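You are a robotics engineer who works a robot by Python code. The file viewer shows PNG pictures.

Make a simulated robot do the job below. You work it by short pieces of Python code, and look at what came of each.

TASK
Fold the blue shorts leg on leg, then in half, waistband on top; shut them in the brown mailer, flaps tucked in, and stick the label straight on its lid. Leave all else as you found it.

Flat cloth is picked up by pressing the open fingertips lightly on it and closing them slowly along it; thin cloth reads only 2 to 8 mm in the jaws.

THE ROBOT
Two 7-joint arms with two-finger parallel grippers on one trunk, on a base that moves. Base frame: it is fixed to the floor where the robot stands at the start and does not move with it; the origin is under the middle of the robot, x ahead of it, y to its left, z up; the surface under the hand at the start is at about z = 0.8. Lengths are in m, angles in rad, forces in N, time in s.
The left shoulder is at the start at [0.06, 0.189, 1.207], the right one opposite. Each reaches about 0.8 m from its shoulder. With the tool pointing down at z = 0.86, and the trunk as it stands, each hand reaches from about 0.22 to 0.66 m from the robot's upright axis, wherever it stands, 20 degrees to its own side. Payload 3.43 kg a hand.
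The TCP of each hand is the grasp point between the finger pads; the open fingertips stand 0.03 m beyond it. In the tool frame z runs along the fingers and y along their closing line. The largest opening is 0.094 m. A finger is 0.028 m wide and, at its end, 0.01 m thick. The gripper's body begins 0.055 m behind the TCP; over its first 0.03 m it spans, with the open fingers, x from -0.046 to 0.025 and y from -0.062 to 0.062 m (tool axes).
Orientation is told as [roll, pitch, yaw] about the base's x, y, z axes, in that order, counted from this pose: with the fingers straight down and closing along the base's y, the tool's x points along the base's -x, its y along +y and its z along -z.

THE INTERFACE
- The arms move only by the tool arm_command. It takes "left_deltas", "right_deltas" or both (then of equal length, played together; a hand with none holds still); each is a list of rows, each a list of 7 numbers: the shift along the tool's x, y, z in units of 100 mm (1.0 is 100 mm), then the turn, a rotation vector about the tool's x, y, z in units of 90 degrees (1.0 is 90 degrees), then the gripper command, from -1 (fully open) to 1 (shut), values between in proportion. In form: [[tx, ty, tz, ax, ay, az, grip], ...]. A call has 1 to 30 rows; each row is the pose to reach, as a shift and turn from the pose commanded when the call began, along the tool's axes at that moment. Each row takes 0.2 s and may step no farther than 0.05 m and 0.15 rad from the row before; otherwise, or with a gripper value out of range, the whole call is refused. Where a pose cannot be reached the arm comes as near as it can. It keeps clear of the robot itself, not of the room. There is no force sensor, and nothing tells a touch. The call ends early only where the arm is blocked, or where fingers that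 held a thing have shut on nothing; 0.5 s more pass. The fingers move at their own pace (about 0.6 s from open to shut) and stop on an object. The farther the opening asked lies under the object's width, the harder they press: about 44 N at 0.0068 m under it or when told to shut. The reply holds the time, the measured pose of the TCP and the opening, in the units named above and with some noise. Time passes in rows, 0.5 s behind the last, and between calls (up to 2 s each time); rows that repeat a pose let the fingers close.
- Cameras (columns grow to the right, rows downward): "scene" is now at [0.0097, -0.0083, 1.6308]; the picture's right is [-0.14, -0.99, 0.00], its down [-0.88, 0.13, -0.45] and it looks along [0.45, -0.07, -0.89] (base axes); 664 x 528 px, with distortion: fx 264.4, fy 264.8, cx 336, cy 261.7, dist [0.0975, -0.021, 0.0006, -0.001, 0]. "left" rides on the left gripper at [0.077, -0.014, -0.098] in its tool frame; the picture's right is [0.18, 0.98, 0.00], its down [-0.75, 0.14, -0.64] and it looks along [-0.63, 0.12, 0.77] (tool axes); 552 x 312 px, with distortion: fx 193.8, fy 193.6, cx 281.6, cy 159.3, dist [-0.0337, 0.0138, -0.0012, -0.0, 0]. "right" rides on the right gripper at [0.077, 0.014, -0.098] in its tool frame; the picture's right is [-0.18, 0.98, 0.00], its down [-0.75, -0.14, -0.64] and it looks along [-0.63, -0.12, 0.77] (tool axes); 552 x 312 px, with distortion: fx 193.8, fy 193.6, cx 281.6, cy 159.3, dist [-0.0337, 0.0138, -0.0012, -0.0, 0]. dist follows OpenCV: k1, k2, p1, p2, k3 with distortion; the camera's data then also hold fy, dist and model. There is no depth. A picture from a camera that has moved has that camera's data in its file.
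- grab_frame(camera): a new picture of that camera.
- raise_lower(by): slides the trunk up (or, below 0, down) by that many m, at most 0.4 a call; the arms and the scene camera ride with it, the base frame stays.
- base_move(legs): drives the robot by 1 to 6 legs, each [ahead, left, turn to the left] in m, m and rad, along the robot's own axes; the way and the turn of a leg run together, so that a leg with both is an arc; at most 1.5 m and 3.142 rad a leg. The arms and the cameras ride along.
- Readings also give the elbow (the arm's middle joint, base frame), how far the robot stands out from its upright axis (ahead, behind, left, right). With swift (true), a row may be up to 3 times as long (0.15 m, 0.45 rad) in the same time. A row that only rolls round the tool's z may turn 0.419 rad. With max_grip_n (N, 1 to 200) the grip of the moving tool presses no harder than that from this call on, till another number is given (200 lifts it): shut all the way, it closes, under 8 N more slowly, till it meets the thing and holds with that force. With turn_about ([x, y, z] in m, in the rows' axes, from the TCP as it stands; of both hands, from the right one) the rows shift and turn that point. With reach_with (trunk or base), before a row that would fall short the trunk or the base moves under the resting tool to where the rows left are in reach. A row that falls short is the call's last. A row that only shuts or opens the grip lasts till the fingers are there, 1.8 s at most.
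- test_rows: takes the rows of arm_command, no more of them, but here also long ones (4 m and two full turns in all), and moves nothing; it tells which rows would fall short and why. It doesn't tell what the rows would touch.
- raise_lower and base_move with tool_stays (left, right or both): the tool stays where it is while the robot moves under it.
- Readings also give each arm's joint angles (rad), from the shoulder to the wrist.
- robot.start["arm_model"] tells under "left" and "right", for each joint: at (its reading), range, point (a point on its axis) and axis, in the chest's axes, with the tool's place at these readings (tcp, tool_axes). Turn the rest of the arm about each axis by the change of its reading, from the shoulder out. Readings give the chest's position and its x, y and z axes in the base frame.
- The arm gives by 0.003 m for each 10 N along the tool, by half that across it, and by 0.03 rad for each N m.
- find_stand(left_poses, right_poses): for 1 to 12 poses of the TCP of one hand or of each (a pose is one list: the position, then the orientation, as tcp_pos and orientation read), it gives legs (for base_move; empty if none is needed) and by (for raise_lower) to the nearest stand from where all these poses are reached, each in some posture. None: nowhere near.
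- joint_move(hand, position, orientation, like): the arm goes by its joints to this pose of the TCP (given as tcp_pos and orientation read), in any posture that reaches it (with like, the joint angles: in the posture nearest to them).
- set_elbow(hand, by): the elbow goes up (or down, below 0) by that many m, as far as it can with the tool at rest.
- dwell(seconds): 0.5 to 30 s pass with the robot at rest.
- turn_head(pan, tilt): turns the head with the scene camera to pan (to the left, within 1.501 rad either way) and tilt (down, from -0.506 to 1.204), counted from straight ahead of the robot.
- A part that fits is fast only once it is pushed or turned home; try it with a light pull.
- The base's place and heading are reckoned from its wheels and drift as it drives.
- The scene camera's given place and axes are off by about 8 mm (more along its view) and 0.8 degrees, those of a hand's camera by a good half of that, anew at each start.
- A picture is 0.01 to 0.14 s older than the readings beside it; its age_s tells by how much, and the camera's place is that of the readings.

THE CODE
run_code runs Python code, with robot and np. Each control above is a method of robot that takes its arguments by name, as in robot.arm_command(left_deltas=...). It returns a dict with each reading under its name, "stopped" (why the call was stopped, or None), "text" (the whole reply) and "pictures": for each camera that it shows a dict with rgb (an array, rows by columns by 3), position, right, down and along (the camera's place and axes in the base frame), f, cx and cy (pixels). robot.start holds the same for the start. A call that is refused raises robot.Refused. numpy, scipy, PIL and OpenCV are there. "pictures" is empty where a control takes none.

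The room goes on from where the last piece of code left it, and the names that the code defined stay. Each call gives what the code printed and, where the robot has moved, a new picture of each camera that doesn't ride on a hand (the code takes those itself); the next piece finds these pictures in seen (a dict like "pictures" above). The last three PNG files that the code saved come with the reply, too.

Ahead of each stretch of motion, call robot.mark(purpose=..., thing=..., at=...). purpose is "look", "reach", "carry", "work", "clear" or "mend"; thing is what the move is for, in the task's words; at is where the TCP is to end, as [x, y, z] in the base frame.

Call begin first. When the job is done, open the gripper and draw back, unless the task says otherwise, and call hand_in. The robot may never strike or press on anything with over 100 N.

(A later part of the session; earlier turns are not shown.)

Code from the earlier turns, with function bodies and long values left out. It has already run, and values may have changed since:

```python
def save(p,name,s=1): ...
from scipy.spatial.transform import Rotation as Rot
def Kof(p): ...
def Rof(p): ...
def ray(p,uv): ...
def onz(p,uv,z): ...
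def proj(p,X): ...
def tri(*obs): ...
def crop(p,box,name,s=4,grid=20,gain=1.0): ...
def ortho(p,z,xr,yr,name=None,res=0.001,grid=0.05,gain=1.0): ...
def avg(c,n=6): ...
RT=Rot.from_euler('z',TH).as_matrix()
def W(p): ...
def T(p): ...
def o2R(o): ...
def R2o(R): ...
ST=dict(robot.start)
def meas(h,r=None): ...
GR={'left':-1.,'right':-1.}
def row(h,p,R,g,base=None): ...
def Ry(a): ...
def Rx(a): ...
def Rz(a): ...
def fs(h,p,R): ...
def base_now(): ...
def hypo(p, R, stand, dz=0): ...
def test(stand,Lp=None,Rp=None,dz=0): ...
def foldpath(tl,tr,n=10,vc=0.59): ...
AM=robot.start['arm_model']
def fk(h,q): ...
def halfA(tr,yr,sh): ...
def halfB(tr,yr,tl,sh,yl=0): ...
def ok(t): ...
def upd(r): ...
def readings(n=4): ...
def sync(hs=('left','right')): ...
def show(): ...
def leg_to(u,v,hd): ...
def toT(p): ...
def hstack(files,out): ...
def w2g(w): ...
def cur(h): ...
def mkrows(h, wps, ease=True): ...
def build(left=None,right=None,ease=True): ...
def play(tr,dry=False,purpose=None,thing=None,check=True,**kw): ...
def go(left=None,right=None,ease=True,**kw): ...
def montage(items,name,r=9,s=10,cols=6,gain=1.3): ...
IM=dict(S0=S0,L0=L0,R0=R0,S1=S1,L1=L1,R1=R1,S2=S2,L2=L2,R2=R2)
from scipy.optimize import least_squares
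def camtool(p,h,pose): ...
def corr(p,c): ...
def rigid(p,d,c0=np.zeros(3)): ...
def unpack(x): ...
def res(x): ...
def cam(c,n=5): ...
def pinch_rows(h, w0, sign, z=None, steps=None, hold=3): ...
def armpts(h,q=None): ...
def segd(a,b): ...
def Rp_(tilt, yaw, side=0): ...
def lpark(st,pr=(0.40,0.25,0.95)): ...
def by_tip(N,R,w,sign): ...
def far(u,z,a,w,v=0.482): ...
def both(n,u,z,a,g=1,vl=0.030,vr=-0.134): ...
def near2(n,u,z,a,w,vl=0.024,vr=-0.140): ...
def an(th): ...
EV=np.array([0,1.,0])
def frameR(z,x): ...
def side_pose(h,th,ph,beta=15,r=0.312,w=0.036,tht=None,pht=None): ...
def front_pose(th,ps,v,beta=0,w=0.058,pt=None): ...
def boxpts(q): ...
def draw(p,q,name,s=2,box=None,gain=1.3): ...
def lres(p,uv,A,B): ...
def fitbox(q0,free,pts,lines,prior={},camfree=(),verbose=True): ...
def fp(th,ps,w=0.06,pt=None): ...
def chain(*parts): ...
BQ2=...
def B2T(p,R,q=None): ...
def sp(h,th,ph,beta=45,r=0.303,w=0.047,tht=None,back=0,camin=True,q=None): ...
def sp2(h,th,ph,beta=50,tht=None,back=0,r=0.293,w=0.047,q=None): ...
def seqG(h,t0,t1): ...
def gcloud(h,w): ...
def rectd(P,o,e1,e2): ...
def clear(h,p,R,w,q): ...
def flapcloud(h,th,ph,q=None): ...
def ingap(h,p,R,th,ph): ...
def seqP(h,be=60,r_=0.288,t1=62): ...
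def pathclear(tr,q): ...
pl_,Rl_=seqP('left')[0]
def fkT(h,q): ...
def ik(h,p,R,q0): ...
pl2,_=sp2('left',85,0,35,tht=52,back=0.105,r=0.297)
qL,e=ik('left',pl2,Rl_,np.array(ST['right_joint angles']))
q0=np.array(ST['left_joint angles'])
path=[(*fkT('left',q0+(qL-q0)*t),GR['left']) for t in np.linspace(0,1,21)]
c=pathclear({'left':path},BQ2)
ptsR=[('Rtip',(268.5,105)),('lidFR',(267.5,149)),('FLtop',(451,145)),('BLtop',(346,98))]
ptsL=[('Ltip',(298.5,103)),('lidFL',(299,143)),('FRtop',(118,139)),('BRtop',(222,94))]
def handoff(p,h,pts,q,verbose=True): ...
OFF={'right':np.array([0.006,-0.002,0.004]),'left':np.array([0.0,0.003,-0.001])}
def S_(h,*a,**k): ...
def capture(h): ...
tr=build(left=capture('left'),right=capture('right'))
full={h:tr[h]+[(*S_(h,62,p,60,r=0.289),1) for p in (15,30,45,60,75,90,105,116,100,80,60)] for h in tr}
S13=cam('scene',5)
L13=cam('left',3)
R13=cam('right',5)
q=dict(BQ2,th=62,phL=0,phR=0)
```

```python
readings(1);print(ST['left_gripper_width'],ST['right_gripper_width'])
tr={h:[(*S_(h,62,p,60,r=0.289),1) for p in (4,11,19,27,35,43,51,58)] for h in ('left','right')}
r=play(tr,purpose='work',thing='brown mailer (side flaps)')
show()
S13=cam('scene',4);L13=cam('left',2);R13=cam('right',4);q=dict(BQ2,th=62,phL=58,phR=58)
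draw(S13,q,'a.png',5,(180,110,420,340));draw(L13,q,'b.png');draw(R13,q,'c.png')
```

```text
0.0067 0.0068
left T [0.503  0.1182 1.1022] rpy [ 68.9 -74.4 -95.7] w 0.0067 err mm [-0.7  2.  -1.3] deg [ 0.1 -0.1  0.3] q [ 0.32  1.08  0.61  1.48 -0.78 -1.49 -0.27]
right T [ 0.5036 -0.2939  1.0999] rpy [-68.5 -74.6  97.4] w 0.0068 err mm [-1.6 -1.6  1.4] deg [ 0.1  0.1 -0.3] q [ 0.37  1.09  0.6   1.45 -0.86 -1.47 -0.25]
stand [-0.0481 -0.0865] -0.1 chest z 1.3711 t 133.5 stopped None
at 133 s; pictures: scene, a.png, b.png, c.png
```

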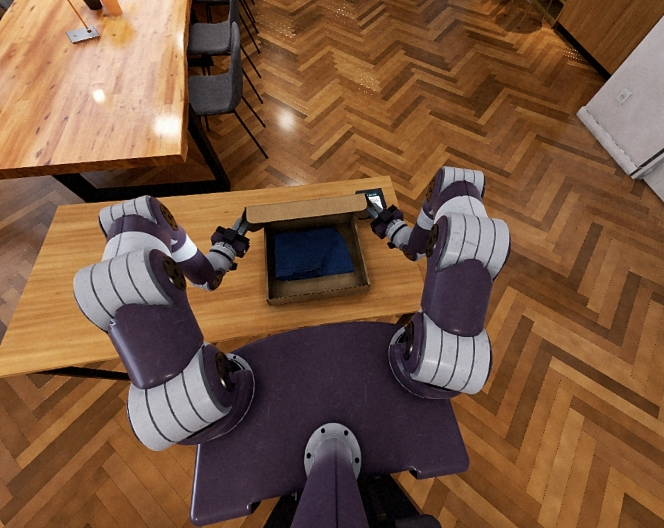

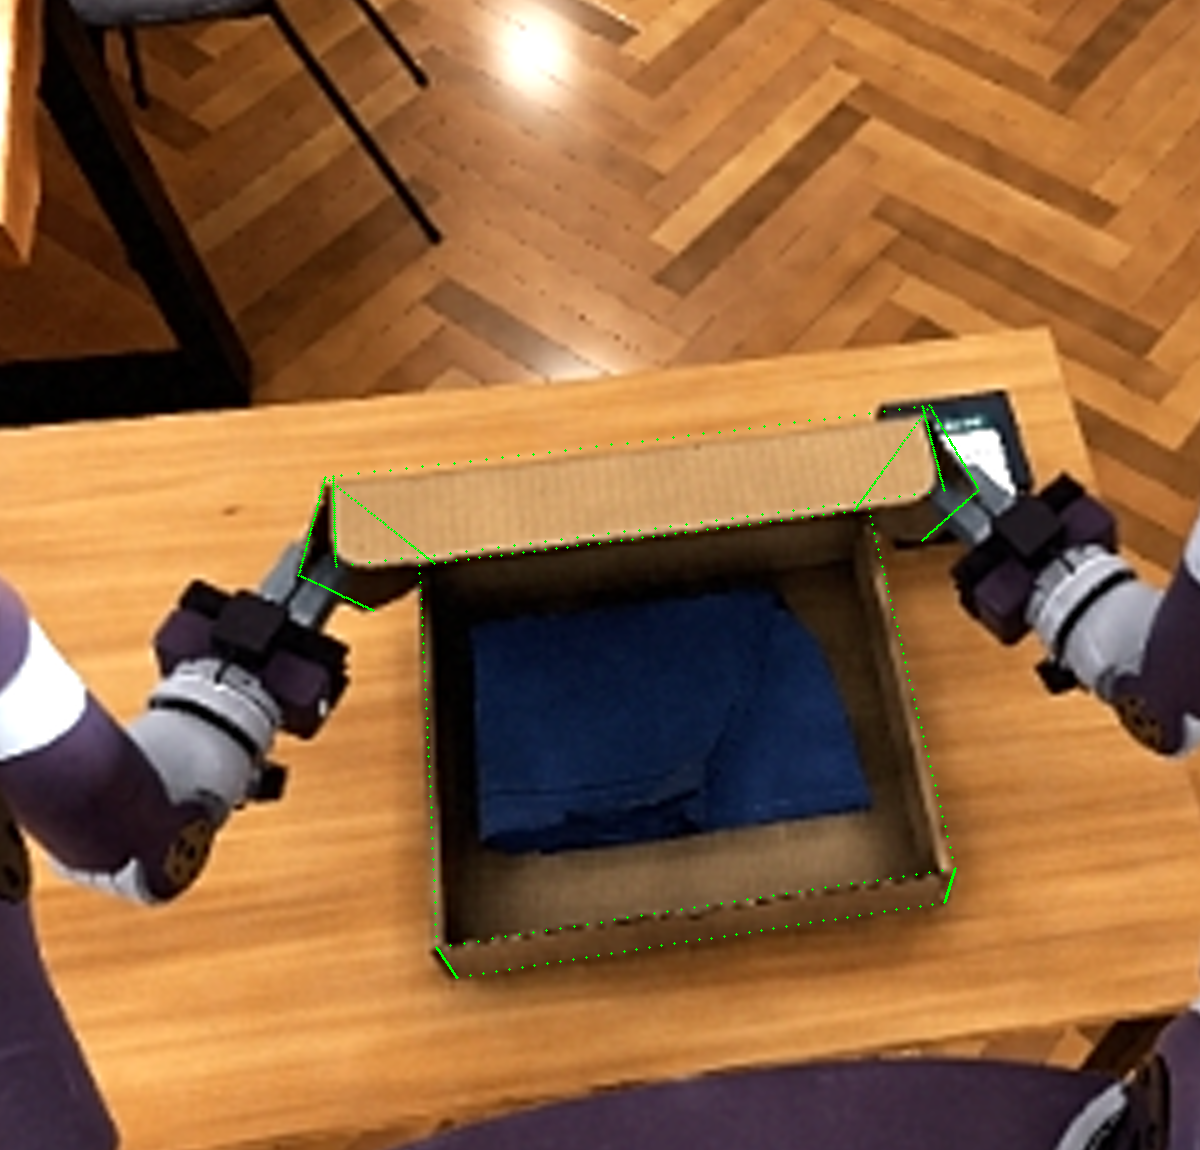

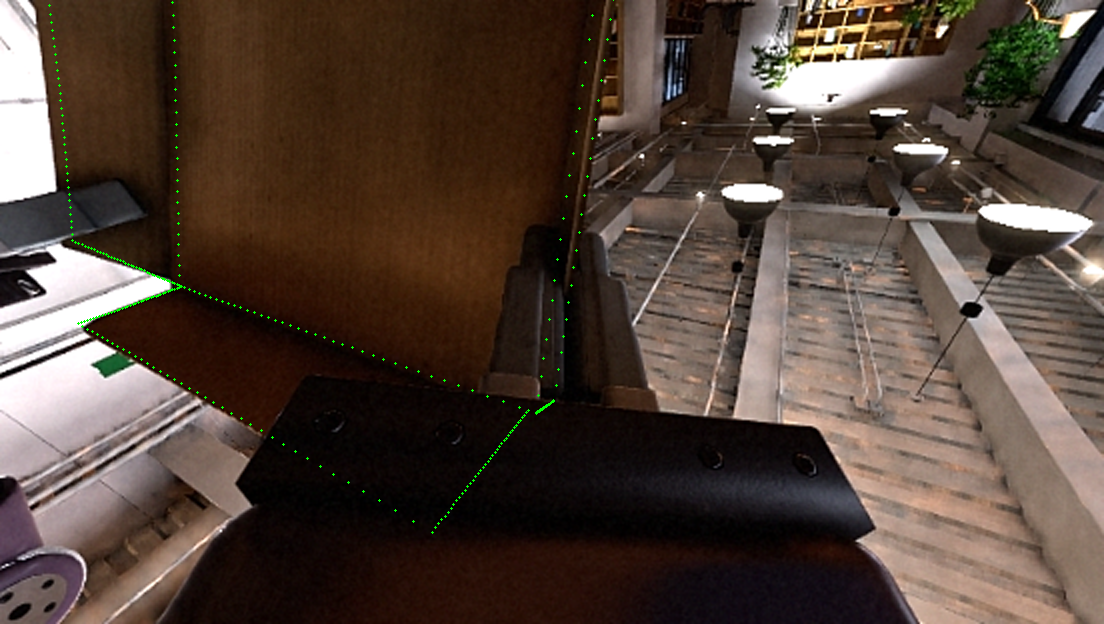

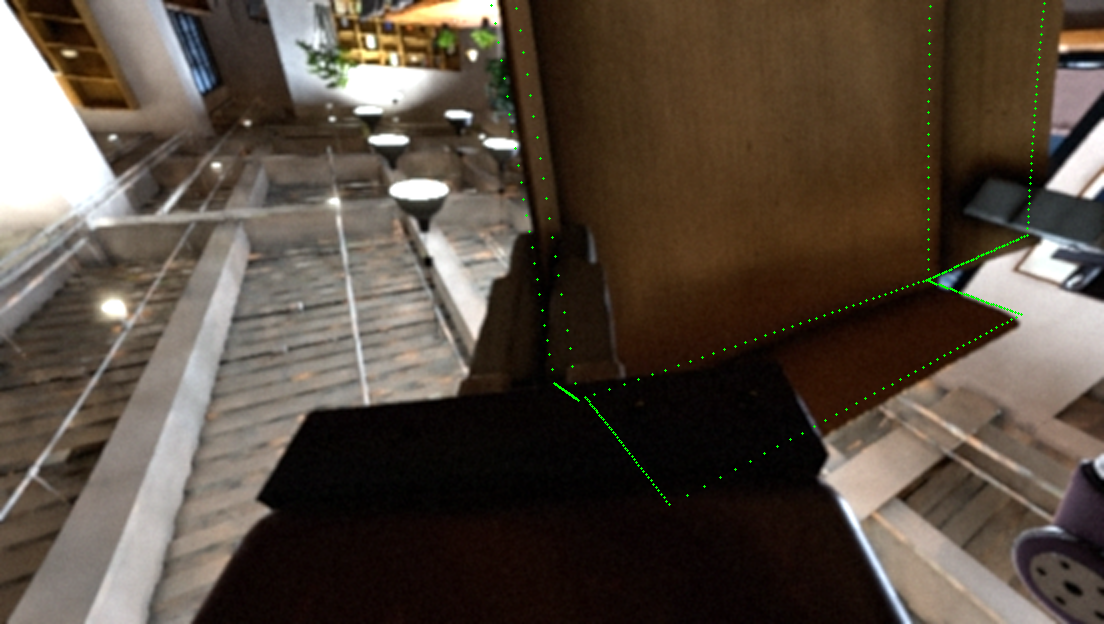

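```python
def S2_(h,th,ph,**k):
    s=1 if h=='left' else -1
    p,R=S_(h,th,ph,60,r=0.289,**k); return p+s*EV*0.0042*(1-np.cos(np.radians(ph))),R
tr={h:[(*S2_(h,62,p),1) for p in (63,71,79,87,95,103,110,116,118)] for h in ('left','right')}
r=play(tr,purpose='work',thing='brown mailer (side flaps)')
show()
S13=cam('scene',3);q=dict(BQ2,th=61.5,phL=118,phR=118);draw(S13,q,'a.png',5,(180,110,420,340))
if r and not r['stopped']:
    tr={h:[(*S2_(h,62,p),1) for p in (113,105,97,89,81,73,65,58,54)] for h in ('left','right')}
    r=play(tr,purpose='work',thing='brown mailer (side flaps)')
    show()
    S13=cam('scene',3);L13=cam('left',2);q=dict(BQ2,th=61.5,phL=54,phR=54);draw(S13,q,'b.png',5,(180,110,420,340));draw(L13,q,'c.png',gain=1.8)
```

```text
left T [0.5025 0.0742 1.1015] rpy [-69.3 -76.2  94.5] w 0.0068 err mm [-0.6 -1.2 -1.2] deg [-0.2  0.1 -0.4] q [-0.37  1.08  0.62  1.46  0.8  -1.5   0.24]
right T [ 0.5008 -0.2507  1.0983] rpy [ 69.4 -76.8 -92.6] w 0.0068 err mm [-2.1  0.8  0.6] deg [-0.4  0.2  0.3] q [-0.32  1.08  0.64  1.47  0.72 -1.53  0.25]
stand [-0.0481 -0.0865] -0.1 chest z 1.371 t 135.8 stopped None
left T [0.5046 0.1218 1.1036] rpy [ 67.4 -72.3 -98.2] w 0.0067 err mm [-0.7  1.1 -0.7] deg [ 0.4 -0.1 -0.1] q [ 0.36  1.06  0.61  1.45 -0.88 -1.44 -0.27]
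right T [ 0.505  -0.2967  1.1006] rpy [-67.3 -72.9 100. ] w 0.0068 err mm [-1.8 -0.   1.3] deg [ 0.2  0.1 -0.1] q [ 0.4   1.08  0.6   1.41 -0.96 -1.43 -0.24]
stand [-0.0481 -0.0865] -0.1 chest z 1.371 t 137.9 stopped None
at 138 s; pictures: scene, a.png, b.png, c.png
```

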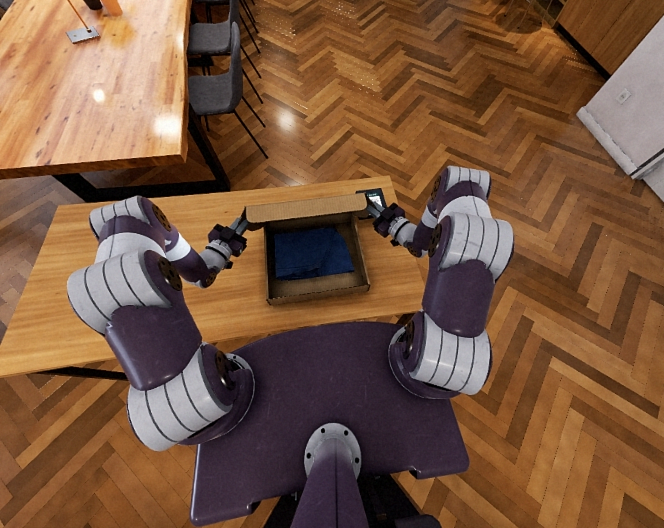

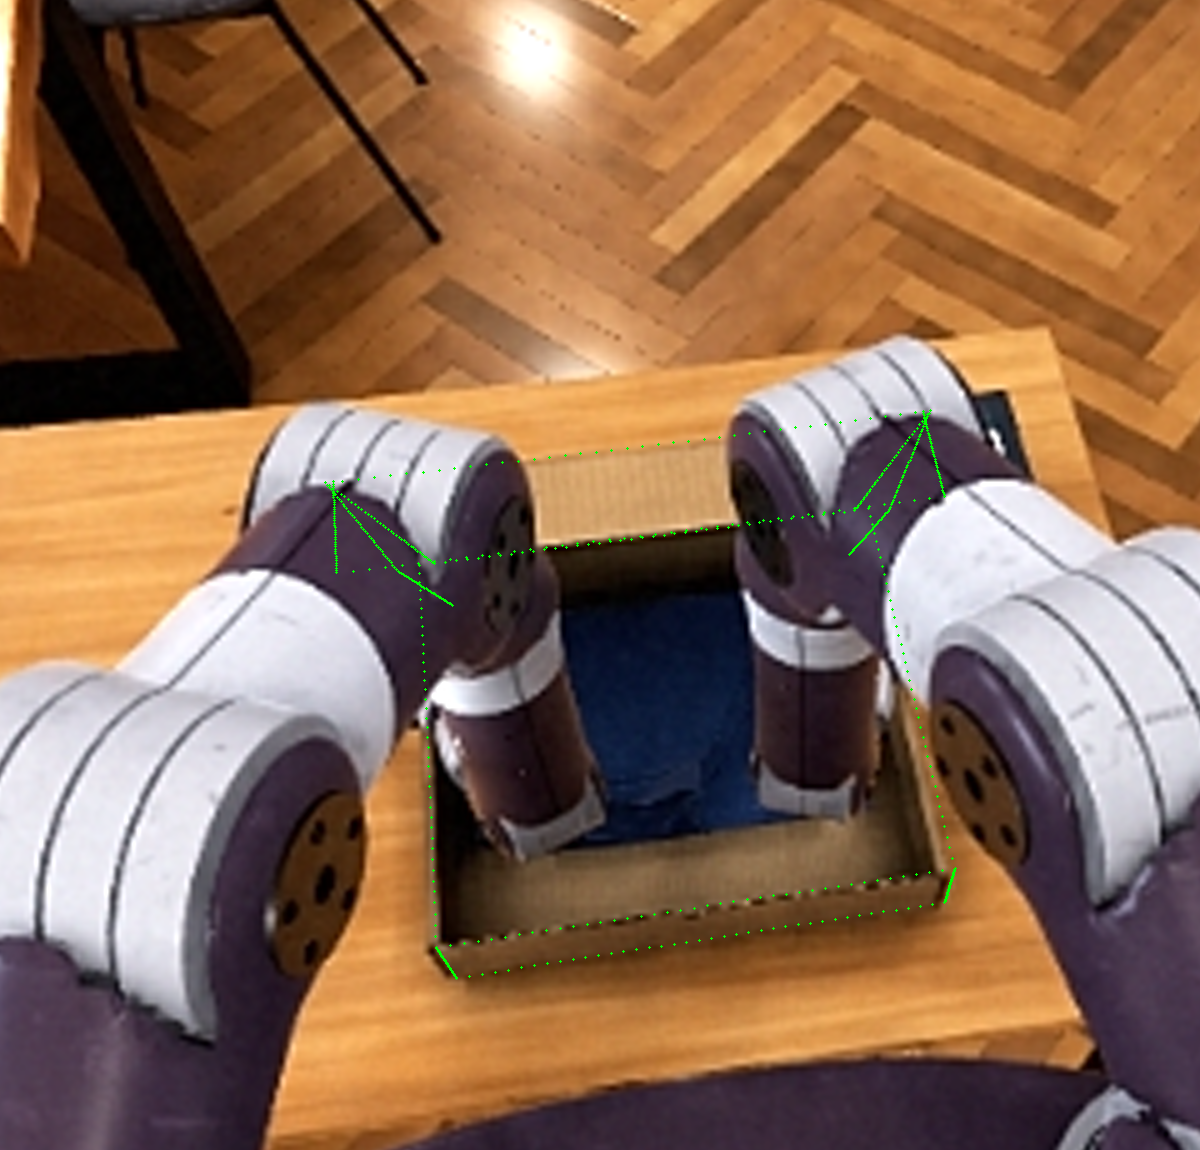

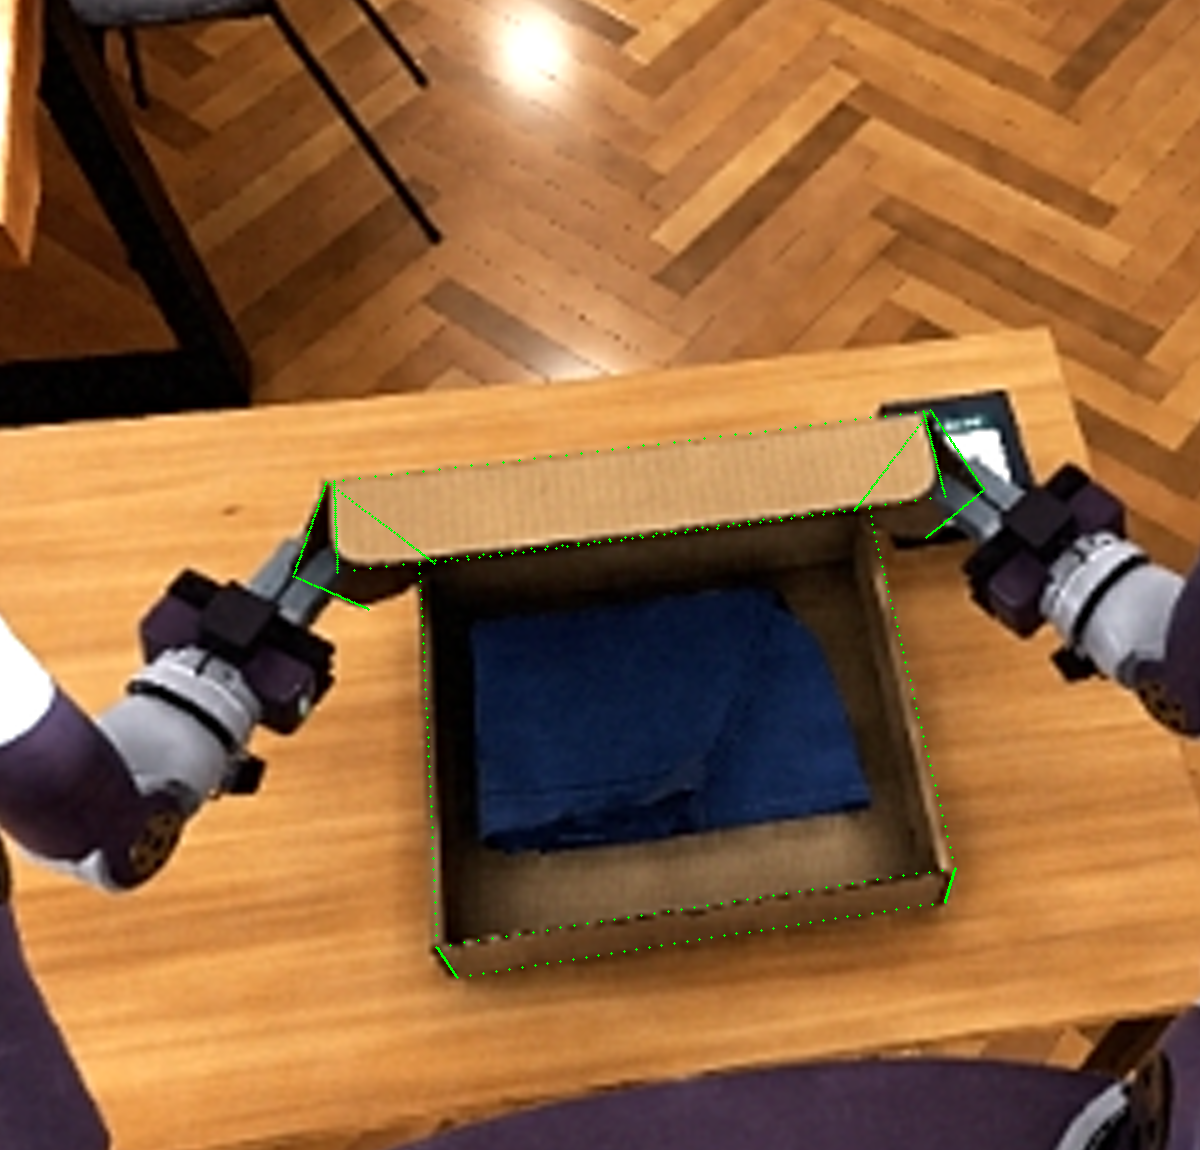

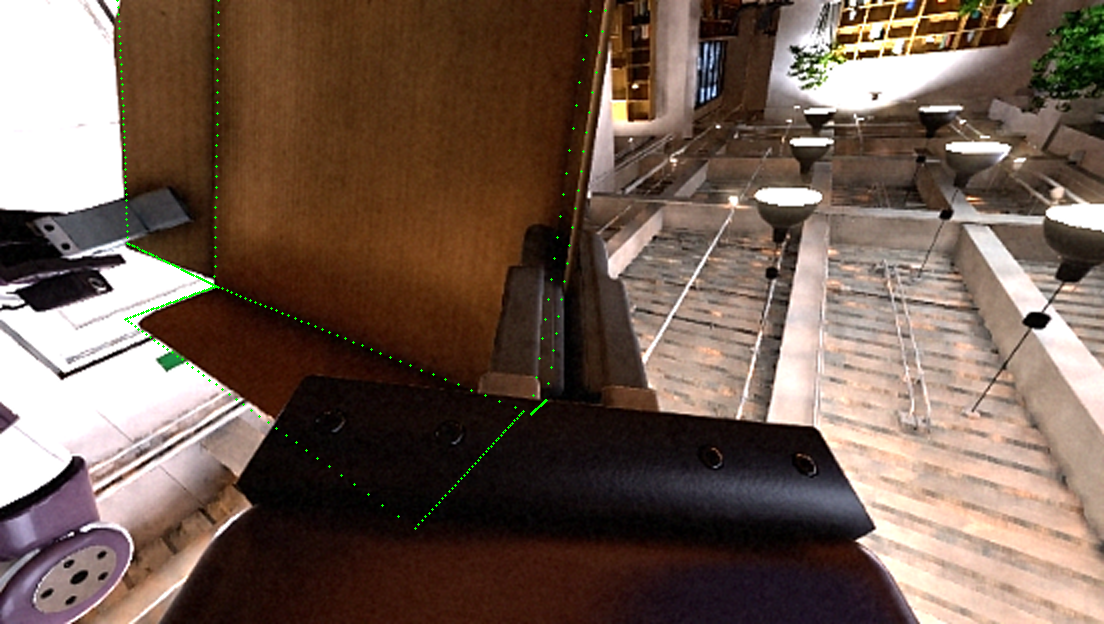

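```python
import inspect
show()
```

```text
left T [0.5046 0.1218 1.1036] rpy [ 67.4 -72.3 -98.2] w 0.0067 err mm [-0.7  1.1 -0.7] deg [ 0.4 -0.1 -0.1] q [ 0.36  1.06  0.61  1.45 -0.88 -1.44 -0.27]
right T [ 0.505  -0.2967  1.1006] rpy [-67.3 -72.9 100. ] w 0.0068 err mm [-1.8 -0.   1.3] deg [ 0.2  0.1 -0.1] q [ 0.4   1.08  0.6   1.41 -0.96 -1.43 -0.24]
stand [-0.0481 -0.0865] -0.1 chest z 1.371 t 137.9 stopped None
at 138 s; pictures: none, as the robot has not moved
```

```python
print(BQ2, OFF)
ps=cam('scene');pl=cam('left');pr=cam('right')
q=dict(BQ2,th=61.5,phL=54,phR=54,ps=64)
draw(ps,q,'a.png',s=3,box=(200,60,520,360))
draw(pl,q,'b.png',s=2);draw(pr,q,'c.png',s=2)
```

```text
{'u0': np.float64(0.3332397480421027), 'v0': np.float64(-0.09067643167227467), 'yaw': np.float64(1.0318817679849575), 'W': np.float64(0.38904848112480206), 'D': np.float64(0.34509622936756595), 'zt': np.float64(0.8651222904804199), 'LL': np.float64(0.34561479243065385), 'th': np.float64(87.24418127336226), 'ci': np.float64(0.012660014577837244), 'wf': np.float64(0.05857838300664818), 'phL': np.float64(-1.3227143648145978), 'phR': np.float64(-0.9110204690143388), 'rt': np.float64(0.31592524396179816), 'fi': np.float64(0.017040345116858823), 'wt': np.float64(0.06371432102354142), 'ps': np.float64(63.8635069931695), 'ut': 0} {'right': array([ 0.006, -0.002,  0.004]), 'left': array([ 0.   ,  0.003, -0.001])}
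at 138 s; pictures: a.png, b.png, c.png
```

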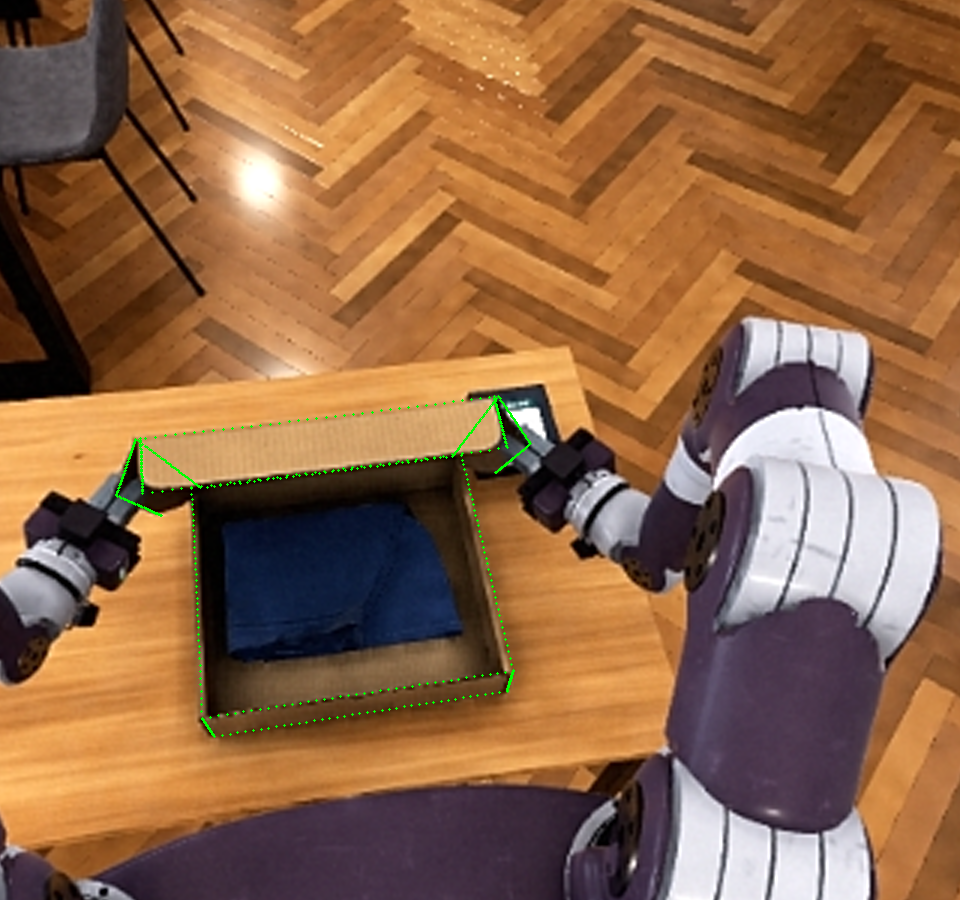

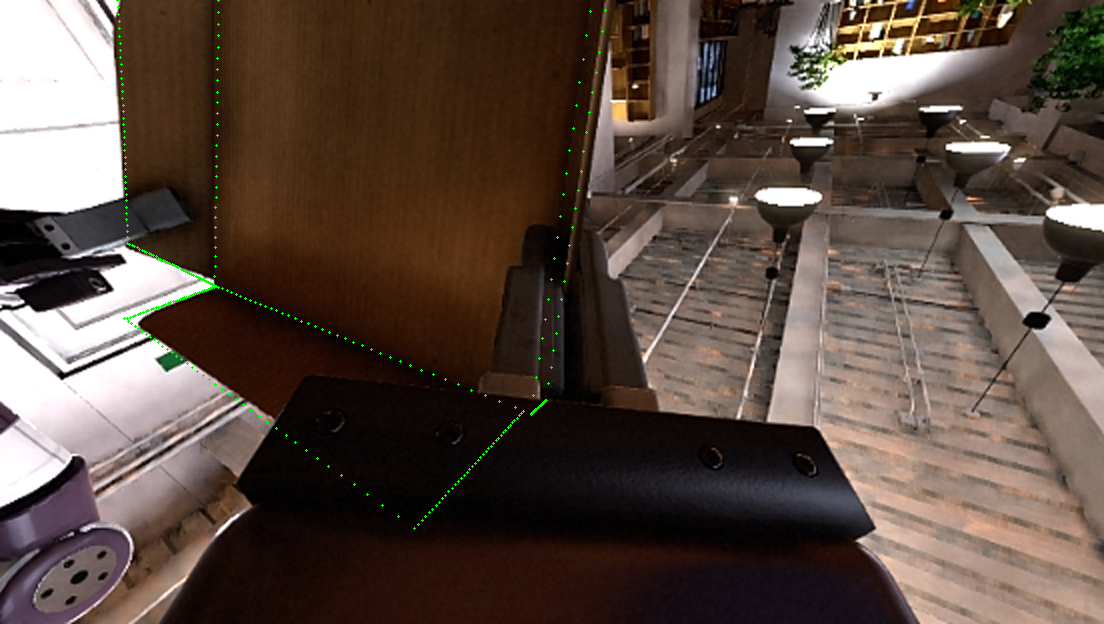

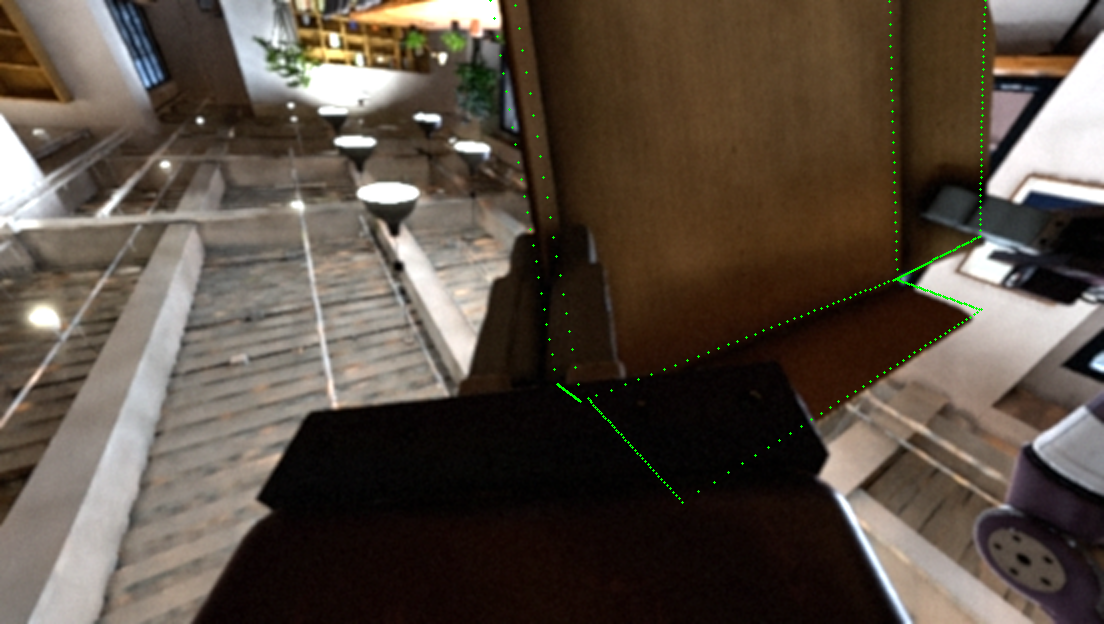

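```python
from scipy.interpolate import PchipInterpolator as PC
def f2(ph): t=np.radians(ph); return np.array([np.cos(t),-np.sin(t)])
def m2(ph): t=np.radians(ph); return np.array([np.sin(t),np.cos(t)])
def fork(h,th,pt,wo,U,beta=60,r=0.286,q=None,off=None):
    # U=(l,hh): deep inner corner of the upper finger, l outward from the crease, hh above the lid's mid-plane
    q=q or BQ2; s=1 if h=='left' else -1; a,n=an(th)
    f=np.cos(np.radians(pt))*s*EV+np.sin(np.radians(pt))*n; b=np.radians(beta)
    R=frameR(-(np.cos(b)*a+np.sin(b)*f),np.cos(b)*f-np.sin(b)*a)
    c=np.array([q['D'],s*(q['W']/2-q['ci']),0.866])+r*a+U[0]*s*EV-U[1]*n
    p,R=B2T(c-R@np.array([-0.014,s*wo/2,0.03]),R,q)
    return p-(OFF[h] if off is None else off[h]),R
def Ufork(ph,wo=0.06,d2=0.045,top=0.0015):
    L=d2*f2(ph)+0.0015*m2(ph); dep=top-L[1]; ch=np.degrees(np.arcsin(dep/wo)); pt=ch-90
    return pt,L+wo*m2(pt)
print(Ufork(54),Ufork(100))
U0=0.014*f2(54)+0.0015*m2(54)+np.array([0.0042*(1-np.cos(np.radians(54))),0])
for h in ('left','right'):
    p,R=fork(h,62,54,0.003,U0); print(h,(p-cur(h)[0]).round(4),np.degrees(Rot.from_matrix(R@cur(h)[1].T).magnitude()).round(2))
print(AM['left']['range'])
for beta in (60,50,45):
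  for h in ('left','right'):
    q_=np.array(ST[h+'_joint angles']); print(h,beta)
    seq=[(62,pt,0.06,U0,60+(beta-60)*(54-pt)/107) for pt in (30,0,-25,-53)]+[(th,Ufork(100)[0],0.06,Ufork(100)[1],beta) for th in (60,48,36,25,14)]
    for a in seq:
        p,R=fork(h,*a); q_,e=ik(h,p,R,q_); print('  ',a[0],round(a[1]),p.round(3),q_.round(2),round(e,3))
```

```text
(np.float64(-51.89765265575637), array([-0.0196,  0.0015])) (np.float64(-39.830110782043015), array([-0.0448,  0.0015]))
left [ 0.     -0.     -0.0001] 0.0
right [ 0.0001  0.     -0.0001] 0.0
[[-2.25147, 2.25147], [-0.31416, 2.70526], [-0.45379, 1.65806], [0.03491, 2.56563], [-2.86234, 2.86234], [-2.00713, 0.95993], [-3.00197, 3.00197]]
left 60
   62 30 [0.492 0.116 1.097] [ 0.43  1.1   0.51  1.35 -1.35 -1.28 -0.24] 0.0
   62 0 [0.503 0.135 1.103] [ 0.44  1.22  0.28  1.08 -1.95 -1.27  0.04] 0.001
   62 -25 [0.518 0.145 1.111] [ 0.37  1.45  0.04  0.72 -2.35 -1.49  0.24] 0.001
   62 -53 [0.537 0.147 1.121] [ 0.25  1.71 -0.21  0.34 -2.68 -1.72  0.26] 0.135
   60 -40 [0.53  0.092 1.117] [ 0.21  1.54 -0.08  0.61 -2.49 -1.55  0.28] 0.001
   48 -40 [0.481 0.091 1.081] [ 0.25  1.15  0.24  1.11 -2.35 -1.09 -0.19] 0.001
   36 -40 [0.441 0.09  1.036] [ 0.29  1.03  0.49  1.26 -2.07 -0.86 -0.69] 0.001
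   25 -40 [0.413 0.089 0.989] [ 0.33  1.02  0.72  1.21 -1.76 -0.79 -1.19] 0.001
   14 -40 [0.395 0.089 0.936] [ 0.37  1.14  0.87  1.05 -1.51 -0.84 -1.6 ] 0.001
right 60
   62 30 [ 0.494 -0.292  1.092] [ 0.46  1.13  0.49  1.29 -1.42 -1.29 -0.2 ] 0.0
   62 0 [ 0.505 -0.312  1.098] [ 0.46  1.27  0.26  1.   -2.   -1.31  0.07] 0.001
   62 -25 [ 0.52  -0.321  1.106] [ 0.38  1.55 -0.02  0.6  -2.38 -1.57  0.26] 0.001
   62 -53 [ 0.539 -0.322  1.116] [ 0.26  1.71 -0.21  0.34 -2.7  -1.7   0.22] 0.168
   60 -40 [ 0.531 -0.267  1.112] [ 0.23  1.65 -0.14  0.47 -2.51 -1.64  0.3 ] 0.001
   48 -40 [ 0.482 -0.268  1.076] [ 0.27  1.19  0.22  1.07 -2.39 -1.13 -0.2 ] 0.001
   36 -40 [ 0.442 -0.268  1.031] [ 0.31  1.07  0.46  1.22 -2.13 -0.88 -0.69] 0.001
   25 -40 [ 0.414 -0.269  0.984] [ 0.36  1.07  0.67  1.19 -1.84 -0.81 -1.17] 0.001
   14 -40 [ 0.395 -0.269  0.931] [ 0.41  1.19  0.81  1.03 -1.6  -0.85 -1.57] 0.0
left 50
   62 30 [0.492 0.116 1.098] [ 0.43  1.06  0.51  1.38 -1.33 -1.25 -0.25] 0.0
   62 0 [0.502 0.135 1.106] [ 0.43  1.13  0.31  1.17 -1.93 -1.16  0.  ] 0.001
   62 -25 [0.515 0.145 1.115] [ 0.36  1.25  0.14  0.93 -2.36 -1.28  0.17] 0.001
   62 -53 [0.533 0.146 1.126] [ 0.23  1.49 -0.08  0.57 -2.73 -1.54  0.21] 0.001
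   60 -40 [0.527 0.091 1.122] [ 0.2   1.22  0.11  0.92 -2.5  -1.22  0.19] 0.001
   48 -40 [0.477 0.09  1.085] [ 0.23  0.95  0.41  1.24 -2.24 -0.85 -0.3 ] 0.001
   36 -40 [0.436 0.089 1.039] [ 0.27  0.81  0.77  1.26 -1.82 -0.7  -0.91] 0.001
   25 -40 [0.408 0.089 0.991] [ 0.31  0.82  1.05  1.12 -1.46 -0.74 -1.43] 0.001
   14 -40 [0.389 0.088 0.937] [ 0.36  1.01  1.18  0.91 -1.23 -0.87 -1.8 ] 0.0
right 50
   62 30 [ 0.493 -0.292  1.093] [ 0.46  1.1   0.5   1.32 -1.4  -1.25 -0.21] 0.0
   62 0 [ 0.504 -0.311  1.101] [ 0.45  1.18  0.29  1.1  -1.99 -1.2   0.03] 0.001
   62 -25 [ 0.518 -0.32   1.11 ] [ 0.37  1.31  0.11  0.85 -2.39 -1.33  0.18] 0.001
   62 -53 [ 0.536 -0.321  1.121] [ 0.25  1.62 -0.16  0.42 -2.75 -1.64  0.21] 0.004
   60 -40 [ 0.527 -0.266  1.117] [ 0.21  1.27  0.08  0.89 -2.53 -1.26  0.17] 0.001
   48 -40 [ 0.478 -0.267  1.08 ] [ 0.25  0.99  0.38  1.23 -2.28 -0.88 -0.31] 0.001
   36 -40 [ 0.437 -0.268  1.034] [ 0.3   0.86  0.71  1.26 -1.88 -0.72 -0.91] 0.001
   25 -40 [ 0.408 -0.268  0.986] [ 0.36  0.88  0.98  1.13 -1.53 -0.75 -1.42] 0.001
   14 -40 [ 0.39  -0.268  0.932] [ 0.41  1.07  1.1   0.93 -1.32 -0.87 -1.79] 0.0
left 45
   62 30 [0.491 0.116 1.099] [ 0.42  1.05  0.52  1.39 -1.32 -1.23 -0.25] 0.0
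   62 0 [0.501 0.135 1.107] [ 0.42  1.09  0.32  1.21 -1.92 -1.11 -0.01] 0.001
   62 -25 [0.514 0.144 1.116] [ 0.35  1.18  0.17  1.02 -2.35 -1.18  0.14] 0.0
   62 -53 [0.531 0.146 1.128] [ 0.23  1.3   0.03  0.79 -2.74 -1.33  0.16] 0.001
   60 -40 [0.525 0.09  1.124] [ 0.18  1.11  0.17  1.04 -2.5  -1.07  0.16] 0.0
   48 -40 [0.475 0.089 1.087] [ 0.21  0.85  0.49  1.3  -2.16 -0.74 -0.37] 0.001
   36 -40 [0.434 0.088 1.04 ] [ 0.25  0.7   0.92  1.24 -1.67 -0.65 -1.03] 0.001
   25 -40 [0.405 0.088 0.991] [ 0.3   0.73  1.22  1.06 -1.3  -0.74 -1.54] 0.001
   14 -40 [0.386 0.088 0.937] [ 0.35  0.96  1.32  0.83 -1.1  -0.9  -1.89] 0.0
right 45
   62 30 [ 0.493 -0.292  1.094] [ 0.45  1.08  0.5   1.34 -1.39 -1.23 -0.21] 0.0
   62 0 [ 0.503 -0.311  1.102] [ 0.44  1.14  0.31  1.15 -1.98 -1.15  0.02] 0.001
   62 -25 [ 0.517 -0.32   1.111] [ 0.36  1.23  0.15  0.94 -2.39 -1.23  0.15] 0.0
   62 -53 [ 0.534 -0.321  1.123] [ 0.24  1.35  0.01  0.72 -2.76 -1.37  0.14] 0.001
   60 -40 [ 0.525 -0.265  1.119] [ 0.2   1.14  0.17  0.99 -2.52 -1.11  0.14] 0.001
   48 -40 [ 0.475 -0.266  1.082] [ 0.24  0.88  0.48  1.26 -2.2  -0.77 -0.38] 0.001
   36 -40 [ 0.434 -0.267  1.035] [ 0.29  0.74  0.89  1.22 -1.74 -0.67 -1.02] 0.001
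   25 -40 [ 0.405 -0.268  0.986] [ 0.35  0.78  1.17  1.05 -1.39 -0.75 -1.53] 0.001
   14 -40 [ 0.387 -0.268  0.932] [ 0.4   1.01  1.26  0.83 -1.2  -0.9  -1.87] 0.0
at 138 s; pictures: none, as the robot has not moved
```

```python
def prof(l,ph,c0):
    # height of the outer surface (lid top, then flap) at lateral l
    return np.minimum(0.0015,-(l-c0)*np.tan(np.radians(ph))+0.0015/np.cos(np.radians(ph)))
c0=0.0017
N=26; i=np.arange(1,N+1)
pt=PC([0,2,6,12,17,21,26],[54,52,34,-8,-40,-51,-52])(i)
wo=PC([0,1,6,9,26],[0.003,0.010,0.050,0.062,0.060])(i)
Ul=PC([0,12,17,21,25,26],[U0[0],U0[0],0.006,-0.006,-0.017,-0.0175])(i)
th=PC([0,4,18,26],[62,62,54.5,54])(i); be=PC([0,4,18,26],[60,60,50,50])(i)
tr={'left':[],'right':[]}
for k in range(N):
    m=m2(pt[k]); ss=np.linspace(0,0.01,11)
    Uh=max(prof(Ul[k]+s_*m[0],54,c0)-s_*m[1] for s_ in ss); U=np.array([Ul[k],Uh])
    L=U-wo[k]*m; Lw=(L-[c0,0])@f2(54); Lm=(L-[c0,0])@m2(54)
    edge=np.array([c0,0])+0.0586*f2(54); gap=(edge-L)@m
    if k%2: print(k,round(pt[k]),round(wo[k],3),U.round(4),'lower tip w %.3f m %.3f'%(Lw,Lm),'edge gap %.3f'%gap)
    for h in tr: tr[h].append((*fork(h,th[k],pt[k],wo[k],U,be[k]),w2g(wo[k])))
play(tr,dry=True)
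print(pathclear({h:v[6:16] for h,v in tr.items()},dict(BQ2,th=58,phL=54,phR=54,ps=64)))
```

```text
1 52 0.018 [ 0.0112 -0.0105] lower tip w 0.015 m -0.017 edge gap 0.015
3 45 0.036 [ 0.0112 -0.0105] lower tip w 0.020 m -0.034 edge gap 0.027
5 34 0.05 [ 0.0112 -0.0105] lower tip w 0.031 m -0.045 edge gap 0.033
7 21 0.06 [ 0.0112 -0.0105] lower tip w 0.047 m -0.049 edge gap 0.035
9 6 0.062 [ 0.0112 -0.0105] lower tip w 0.060 m -0.040 edge gap 0.028
11 -8 0.062 [ 0.0112 -0.0105] lower tip w 0.069 m -0.028 edge gap 0.022
13 -22 0.062 [ 0.0101 -0.009 ] lower tip w 0.072 m -0.013 edge gap 0.017
15 -35 0.062 [ 0.0075 -0.0055] lower tip w 0.070 m 0.001 edge gap 0.011
17 -44 0.062 [0.0038 0.0001] lower tip w 0.062 m 0.010 edge gap 0.005
19 -50 0.061 [-0.0028  0.0015] lower tip w 0.056 m 0.012 edge gap 0.000
21 -51 0.061 [-0.0092  0.0015] lower tip w 0.051 m 0.008 edge gap -0.005
23 -52 0.061 [-0.0154  0.0015] lower tip w 0.047 m 0.004 edge gap -0.010
25 -52 0.06 [-0.0175  0.0015] lower tip w 0.045 m 0.002 edge gap -0.012
left rows 26 max step 0.005 ang 0.133
right rows 26 max step 0.005 ang 0.133
every row is in reach
{'left': {'frontflap': 38, 'lid': 7, 'front': 214, 'lw': 183, 'rw': 415, 'table': 222, 'side': 1}, 'right': {'frontflap': 41, 'lid': 9, 'front': 208, 'lw': 414, 'rw': 178, 'table': 217, 'side': 1}}
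at 138 s; pictures: scene
```

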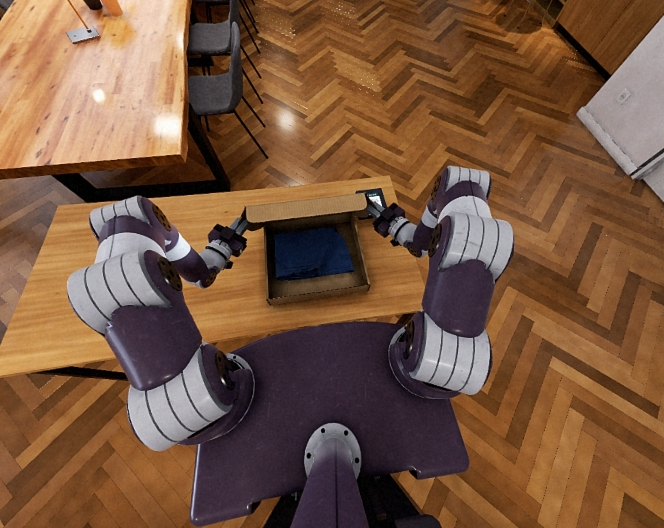

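```python
wo=PC([0,1,6,10,16,22,26],[0.003,0.010,0.050,0.066,0.066,0.060,0.060])(i)
tr={'left':[],'right':[]}
for k in range(N):
    m=m2(pt[k]); Uh=max(prof(Ul[k]+s_*m[0],54,c0)-s_*m[1] for s_ in np.linspace(0,0.01,11)); U=np.array([Ul[k],Uh])
    for h in tr: tr[h].append((*fork(h,th[k],pt[k],wo[k],U,be[k]),w2g(wo[k])))
r=play(tr,purpose='work',thing='side flaps of the brown mailer'); show()
ps=cam('scene');pl=cam('left');pr=cam('right')
q=dict(BQ2,th=54,phL=54,phR=54,ps=64)
draw(ps,q,'a.png',s=3,box=(200,120,460,330))
draw(pl,q,'b.png',s=2);draw(pr,q,'c.png',s=2)
```

```text
left T [0.5085 0.1168 1.1095] rpy [  21.9  -18.8 -154.2] w 0.06 err mm [ 0.4 -0.4 -0.6] deg [ 0.6  0.1 -0.1] q [ 0.2   1.11  0.18  1.04 -2.63 -1.09  0.  ]
right T [ 0.5088 -0.2933  1.1055] rpy [-22.2 -19.  156.3] w 0.0603 err mm [-0.8 -0.2  0.4] deg [-0.1  0.3  0. ] q [ 0.22  1.13  0.18  1.   -2.65 -1.13 -0.03]
stand [-0.0481 -0.0865] -0.1 chest z 1.371 t 143.7 stopped None
at 144 s; pictures: scene, a.png, b.png, c.png
```

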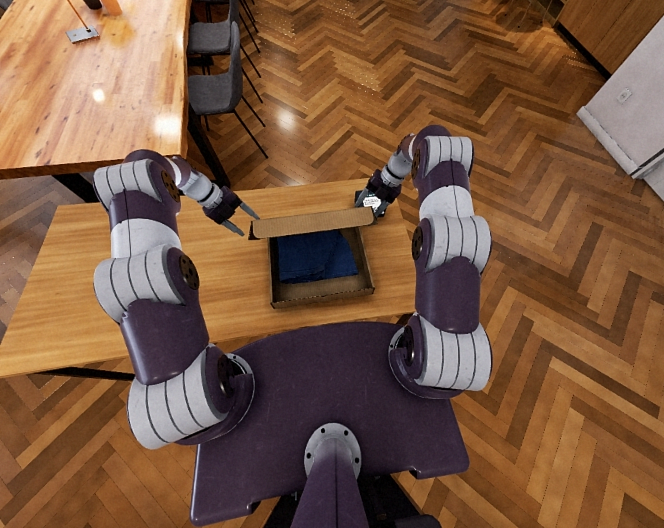

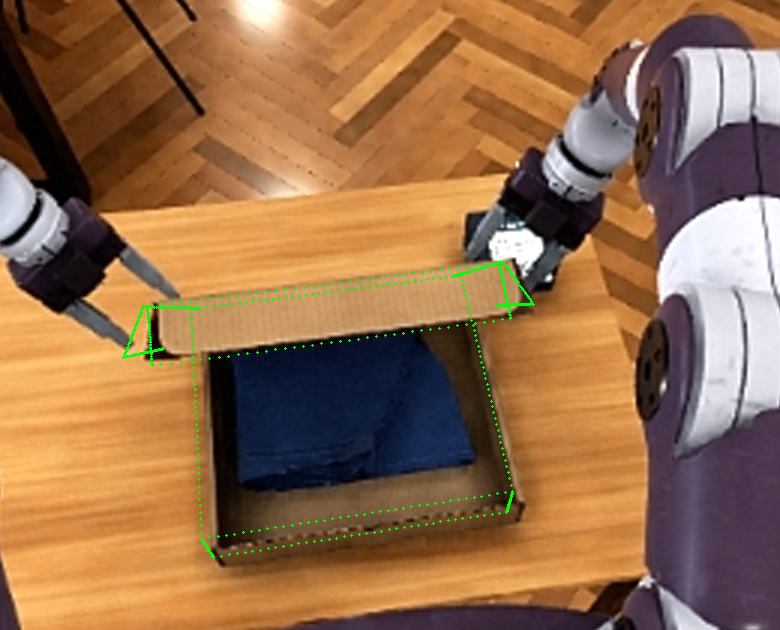

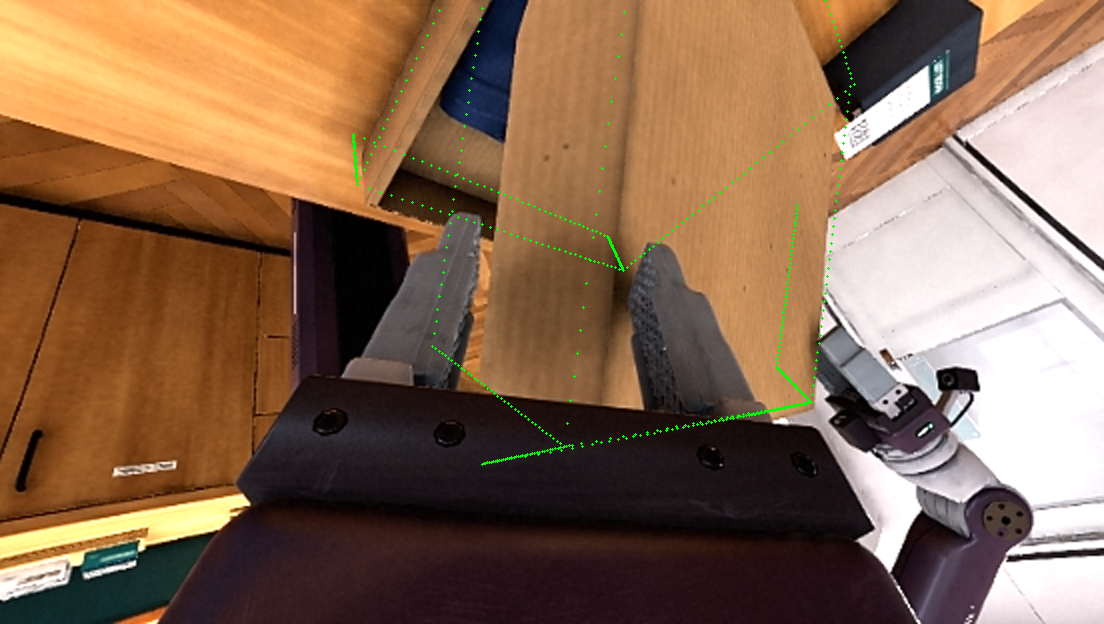

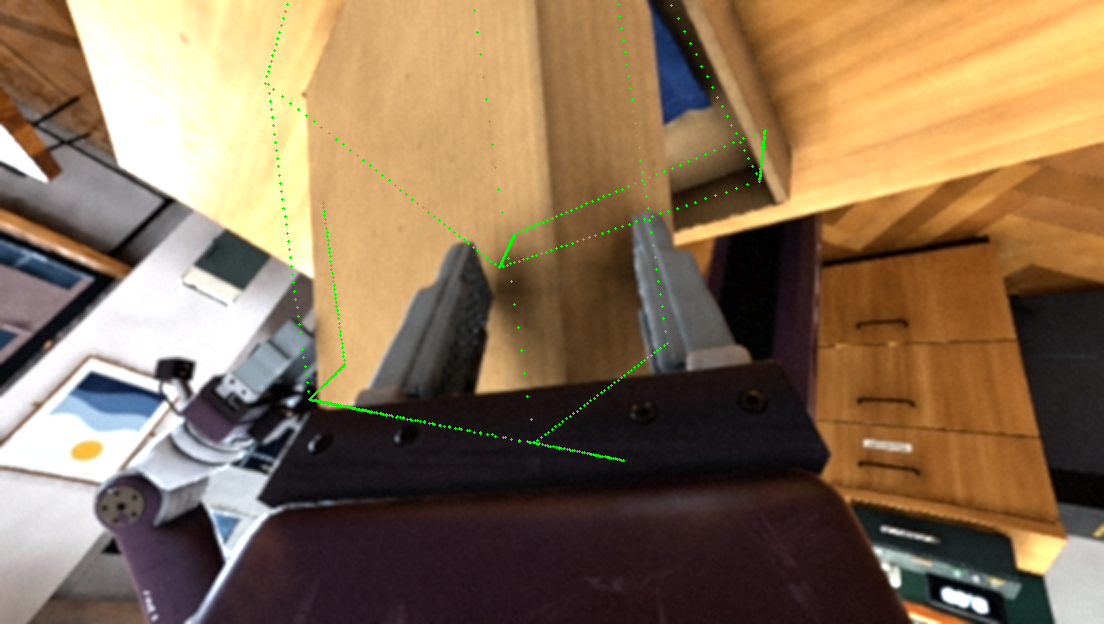

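```python
IM.update(s9=ps,l9=pl,r9=pr)
crop(ps,(235,195,395,320),'a.png',s=7,grid=10,gain=1.4)
crop(pl,(150,0,430,230),'b.png',s=4,grid=20,gain=1.2)
crop(pr,(140,0,420,230),'c.png',s=4,grid=20,gain=1.1)
```

```text
at 144 s; pictures: a.png, b.png, c.png
```

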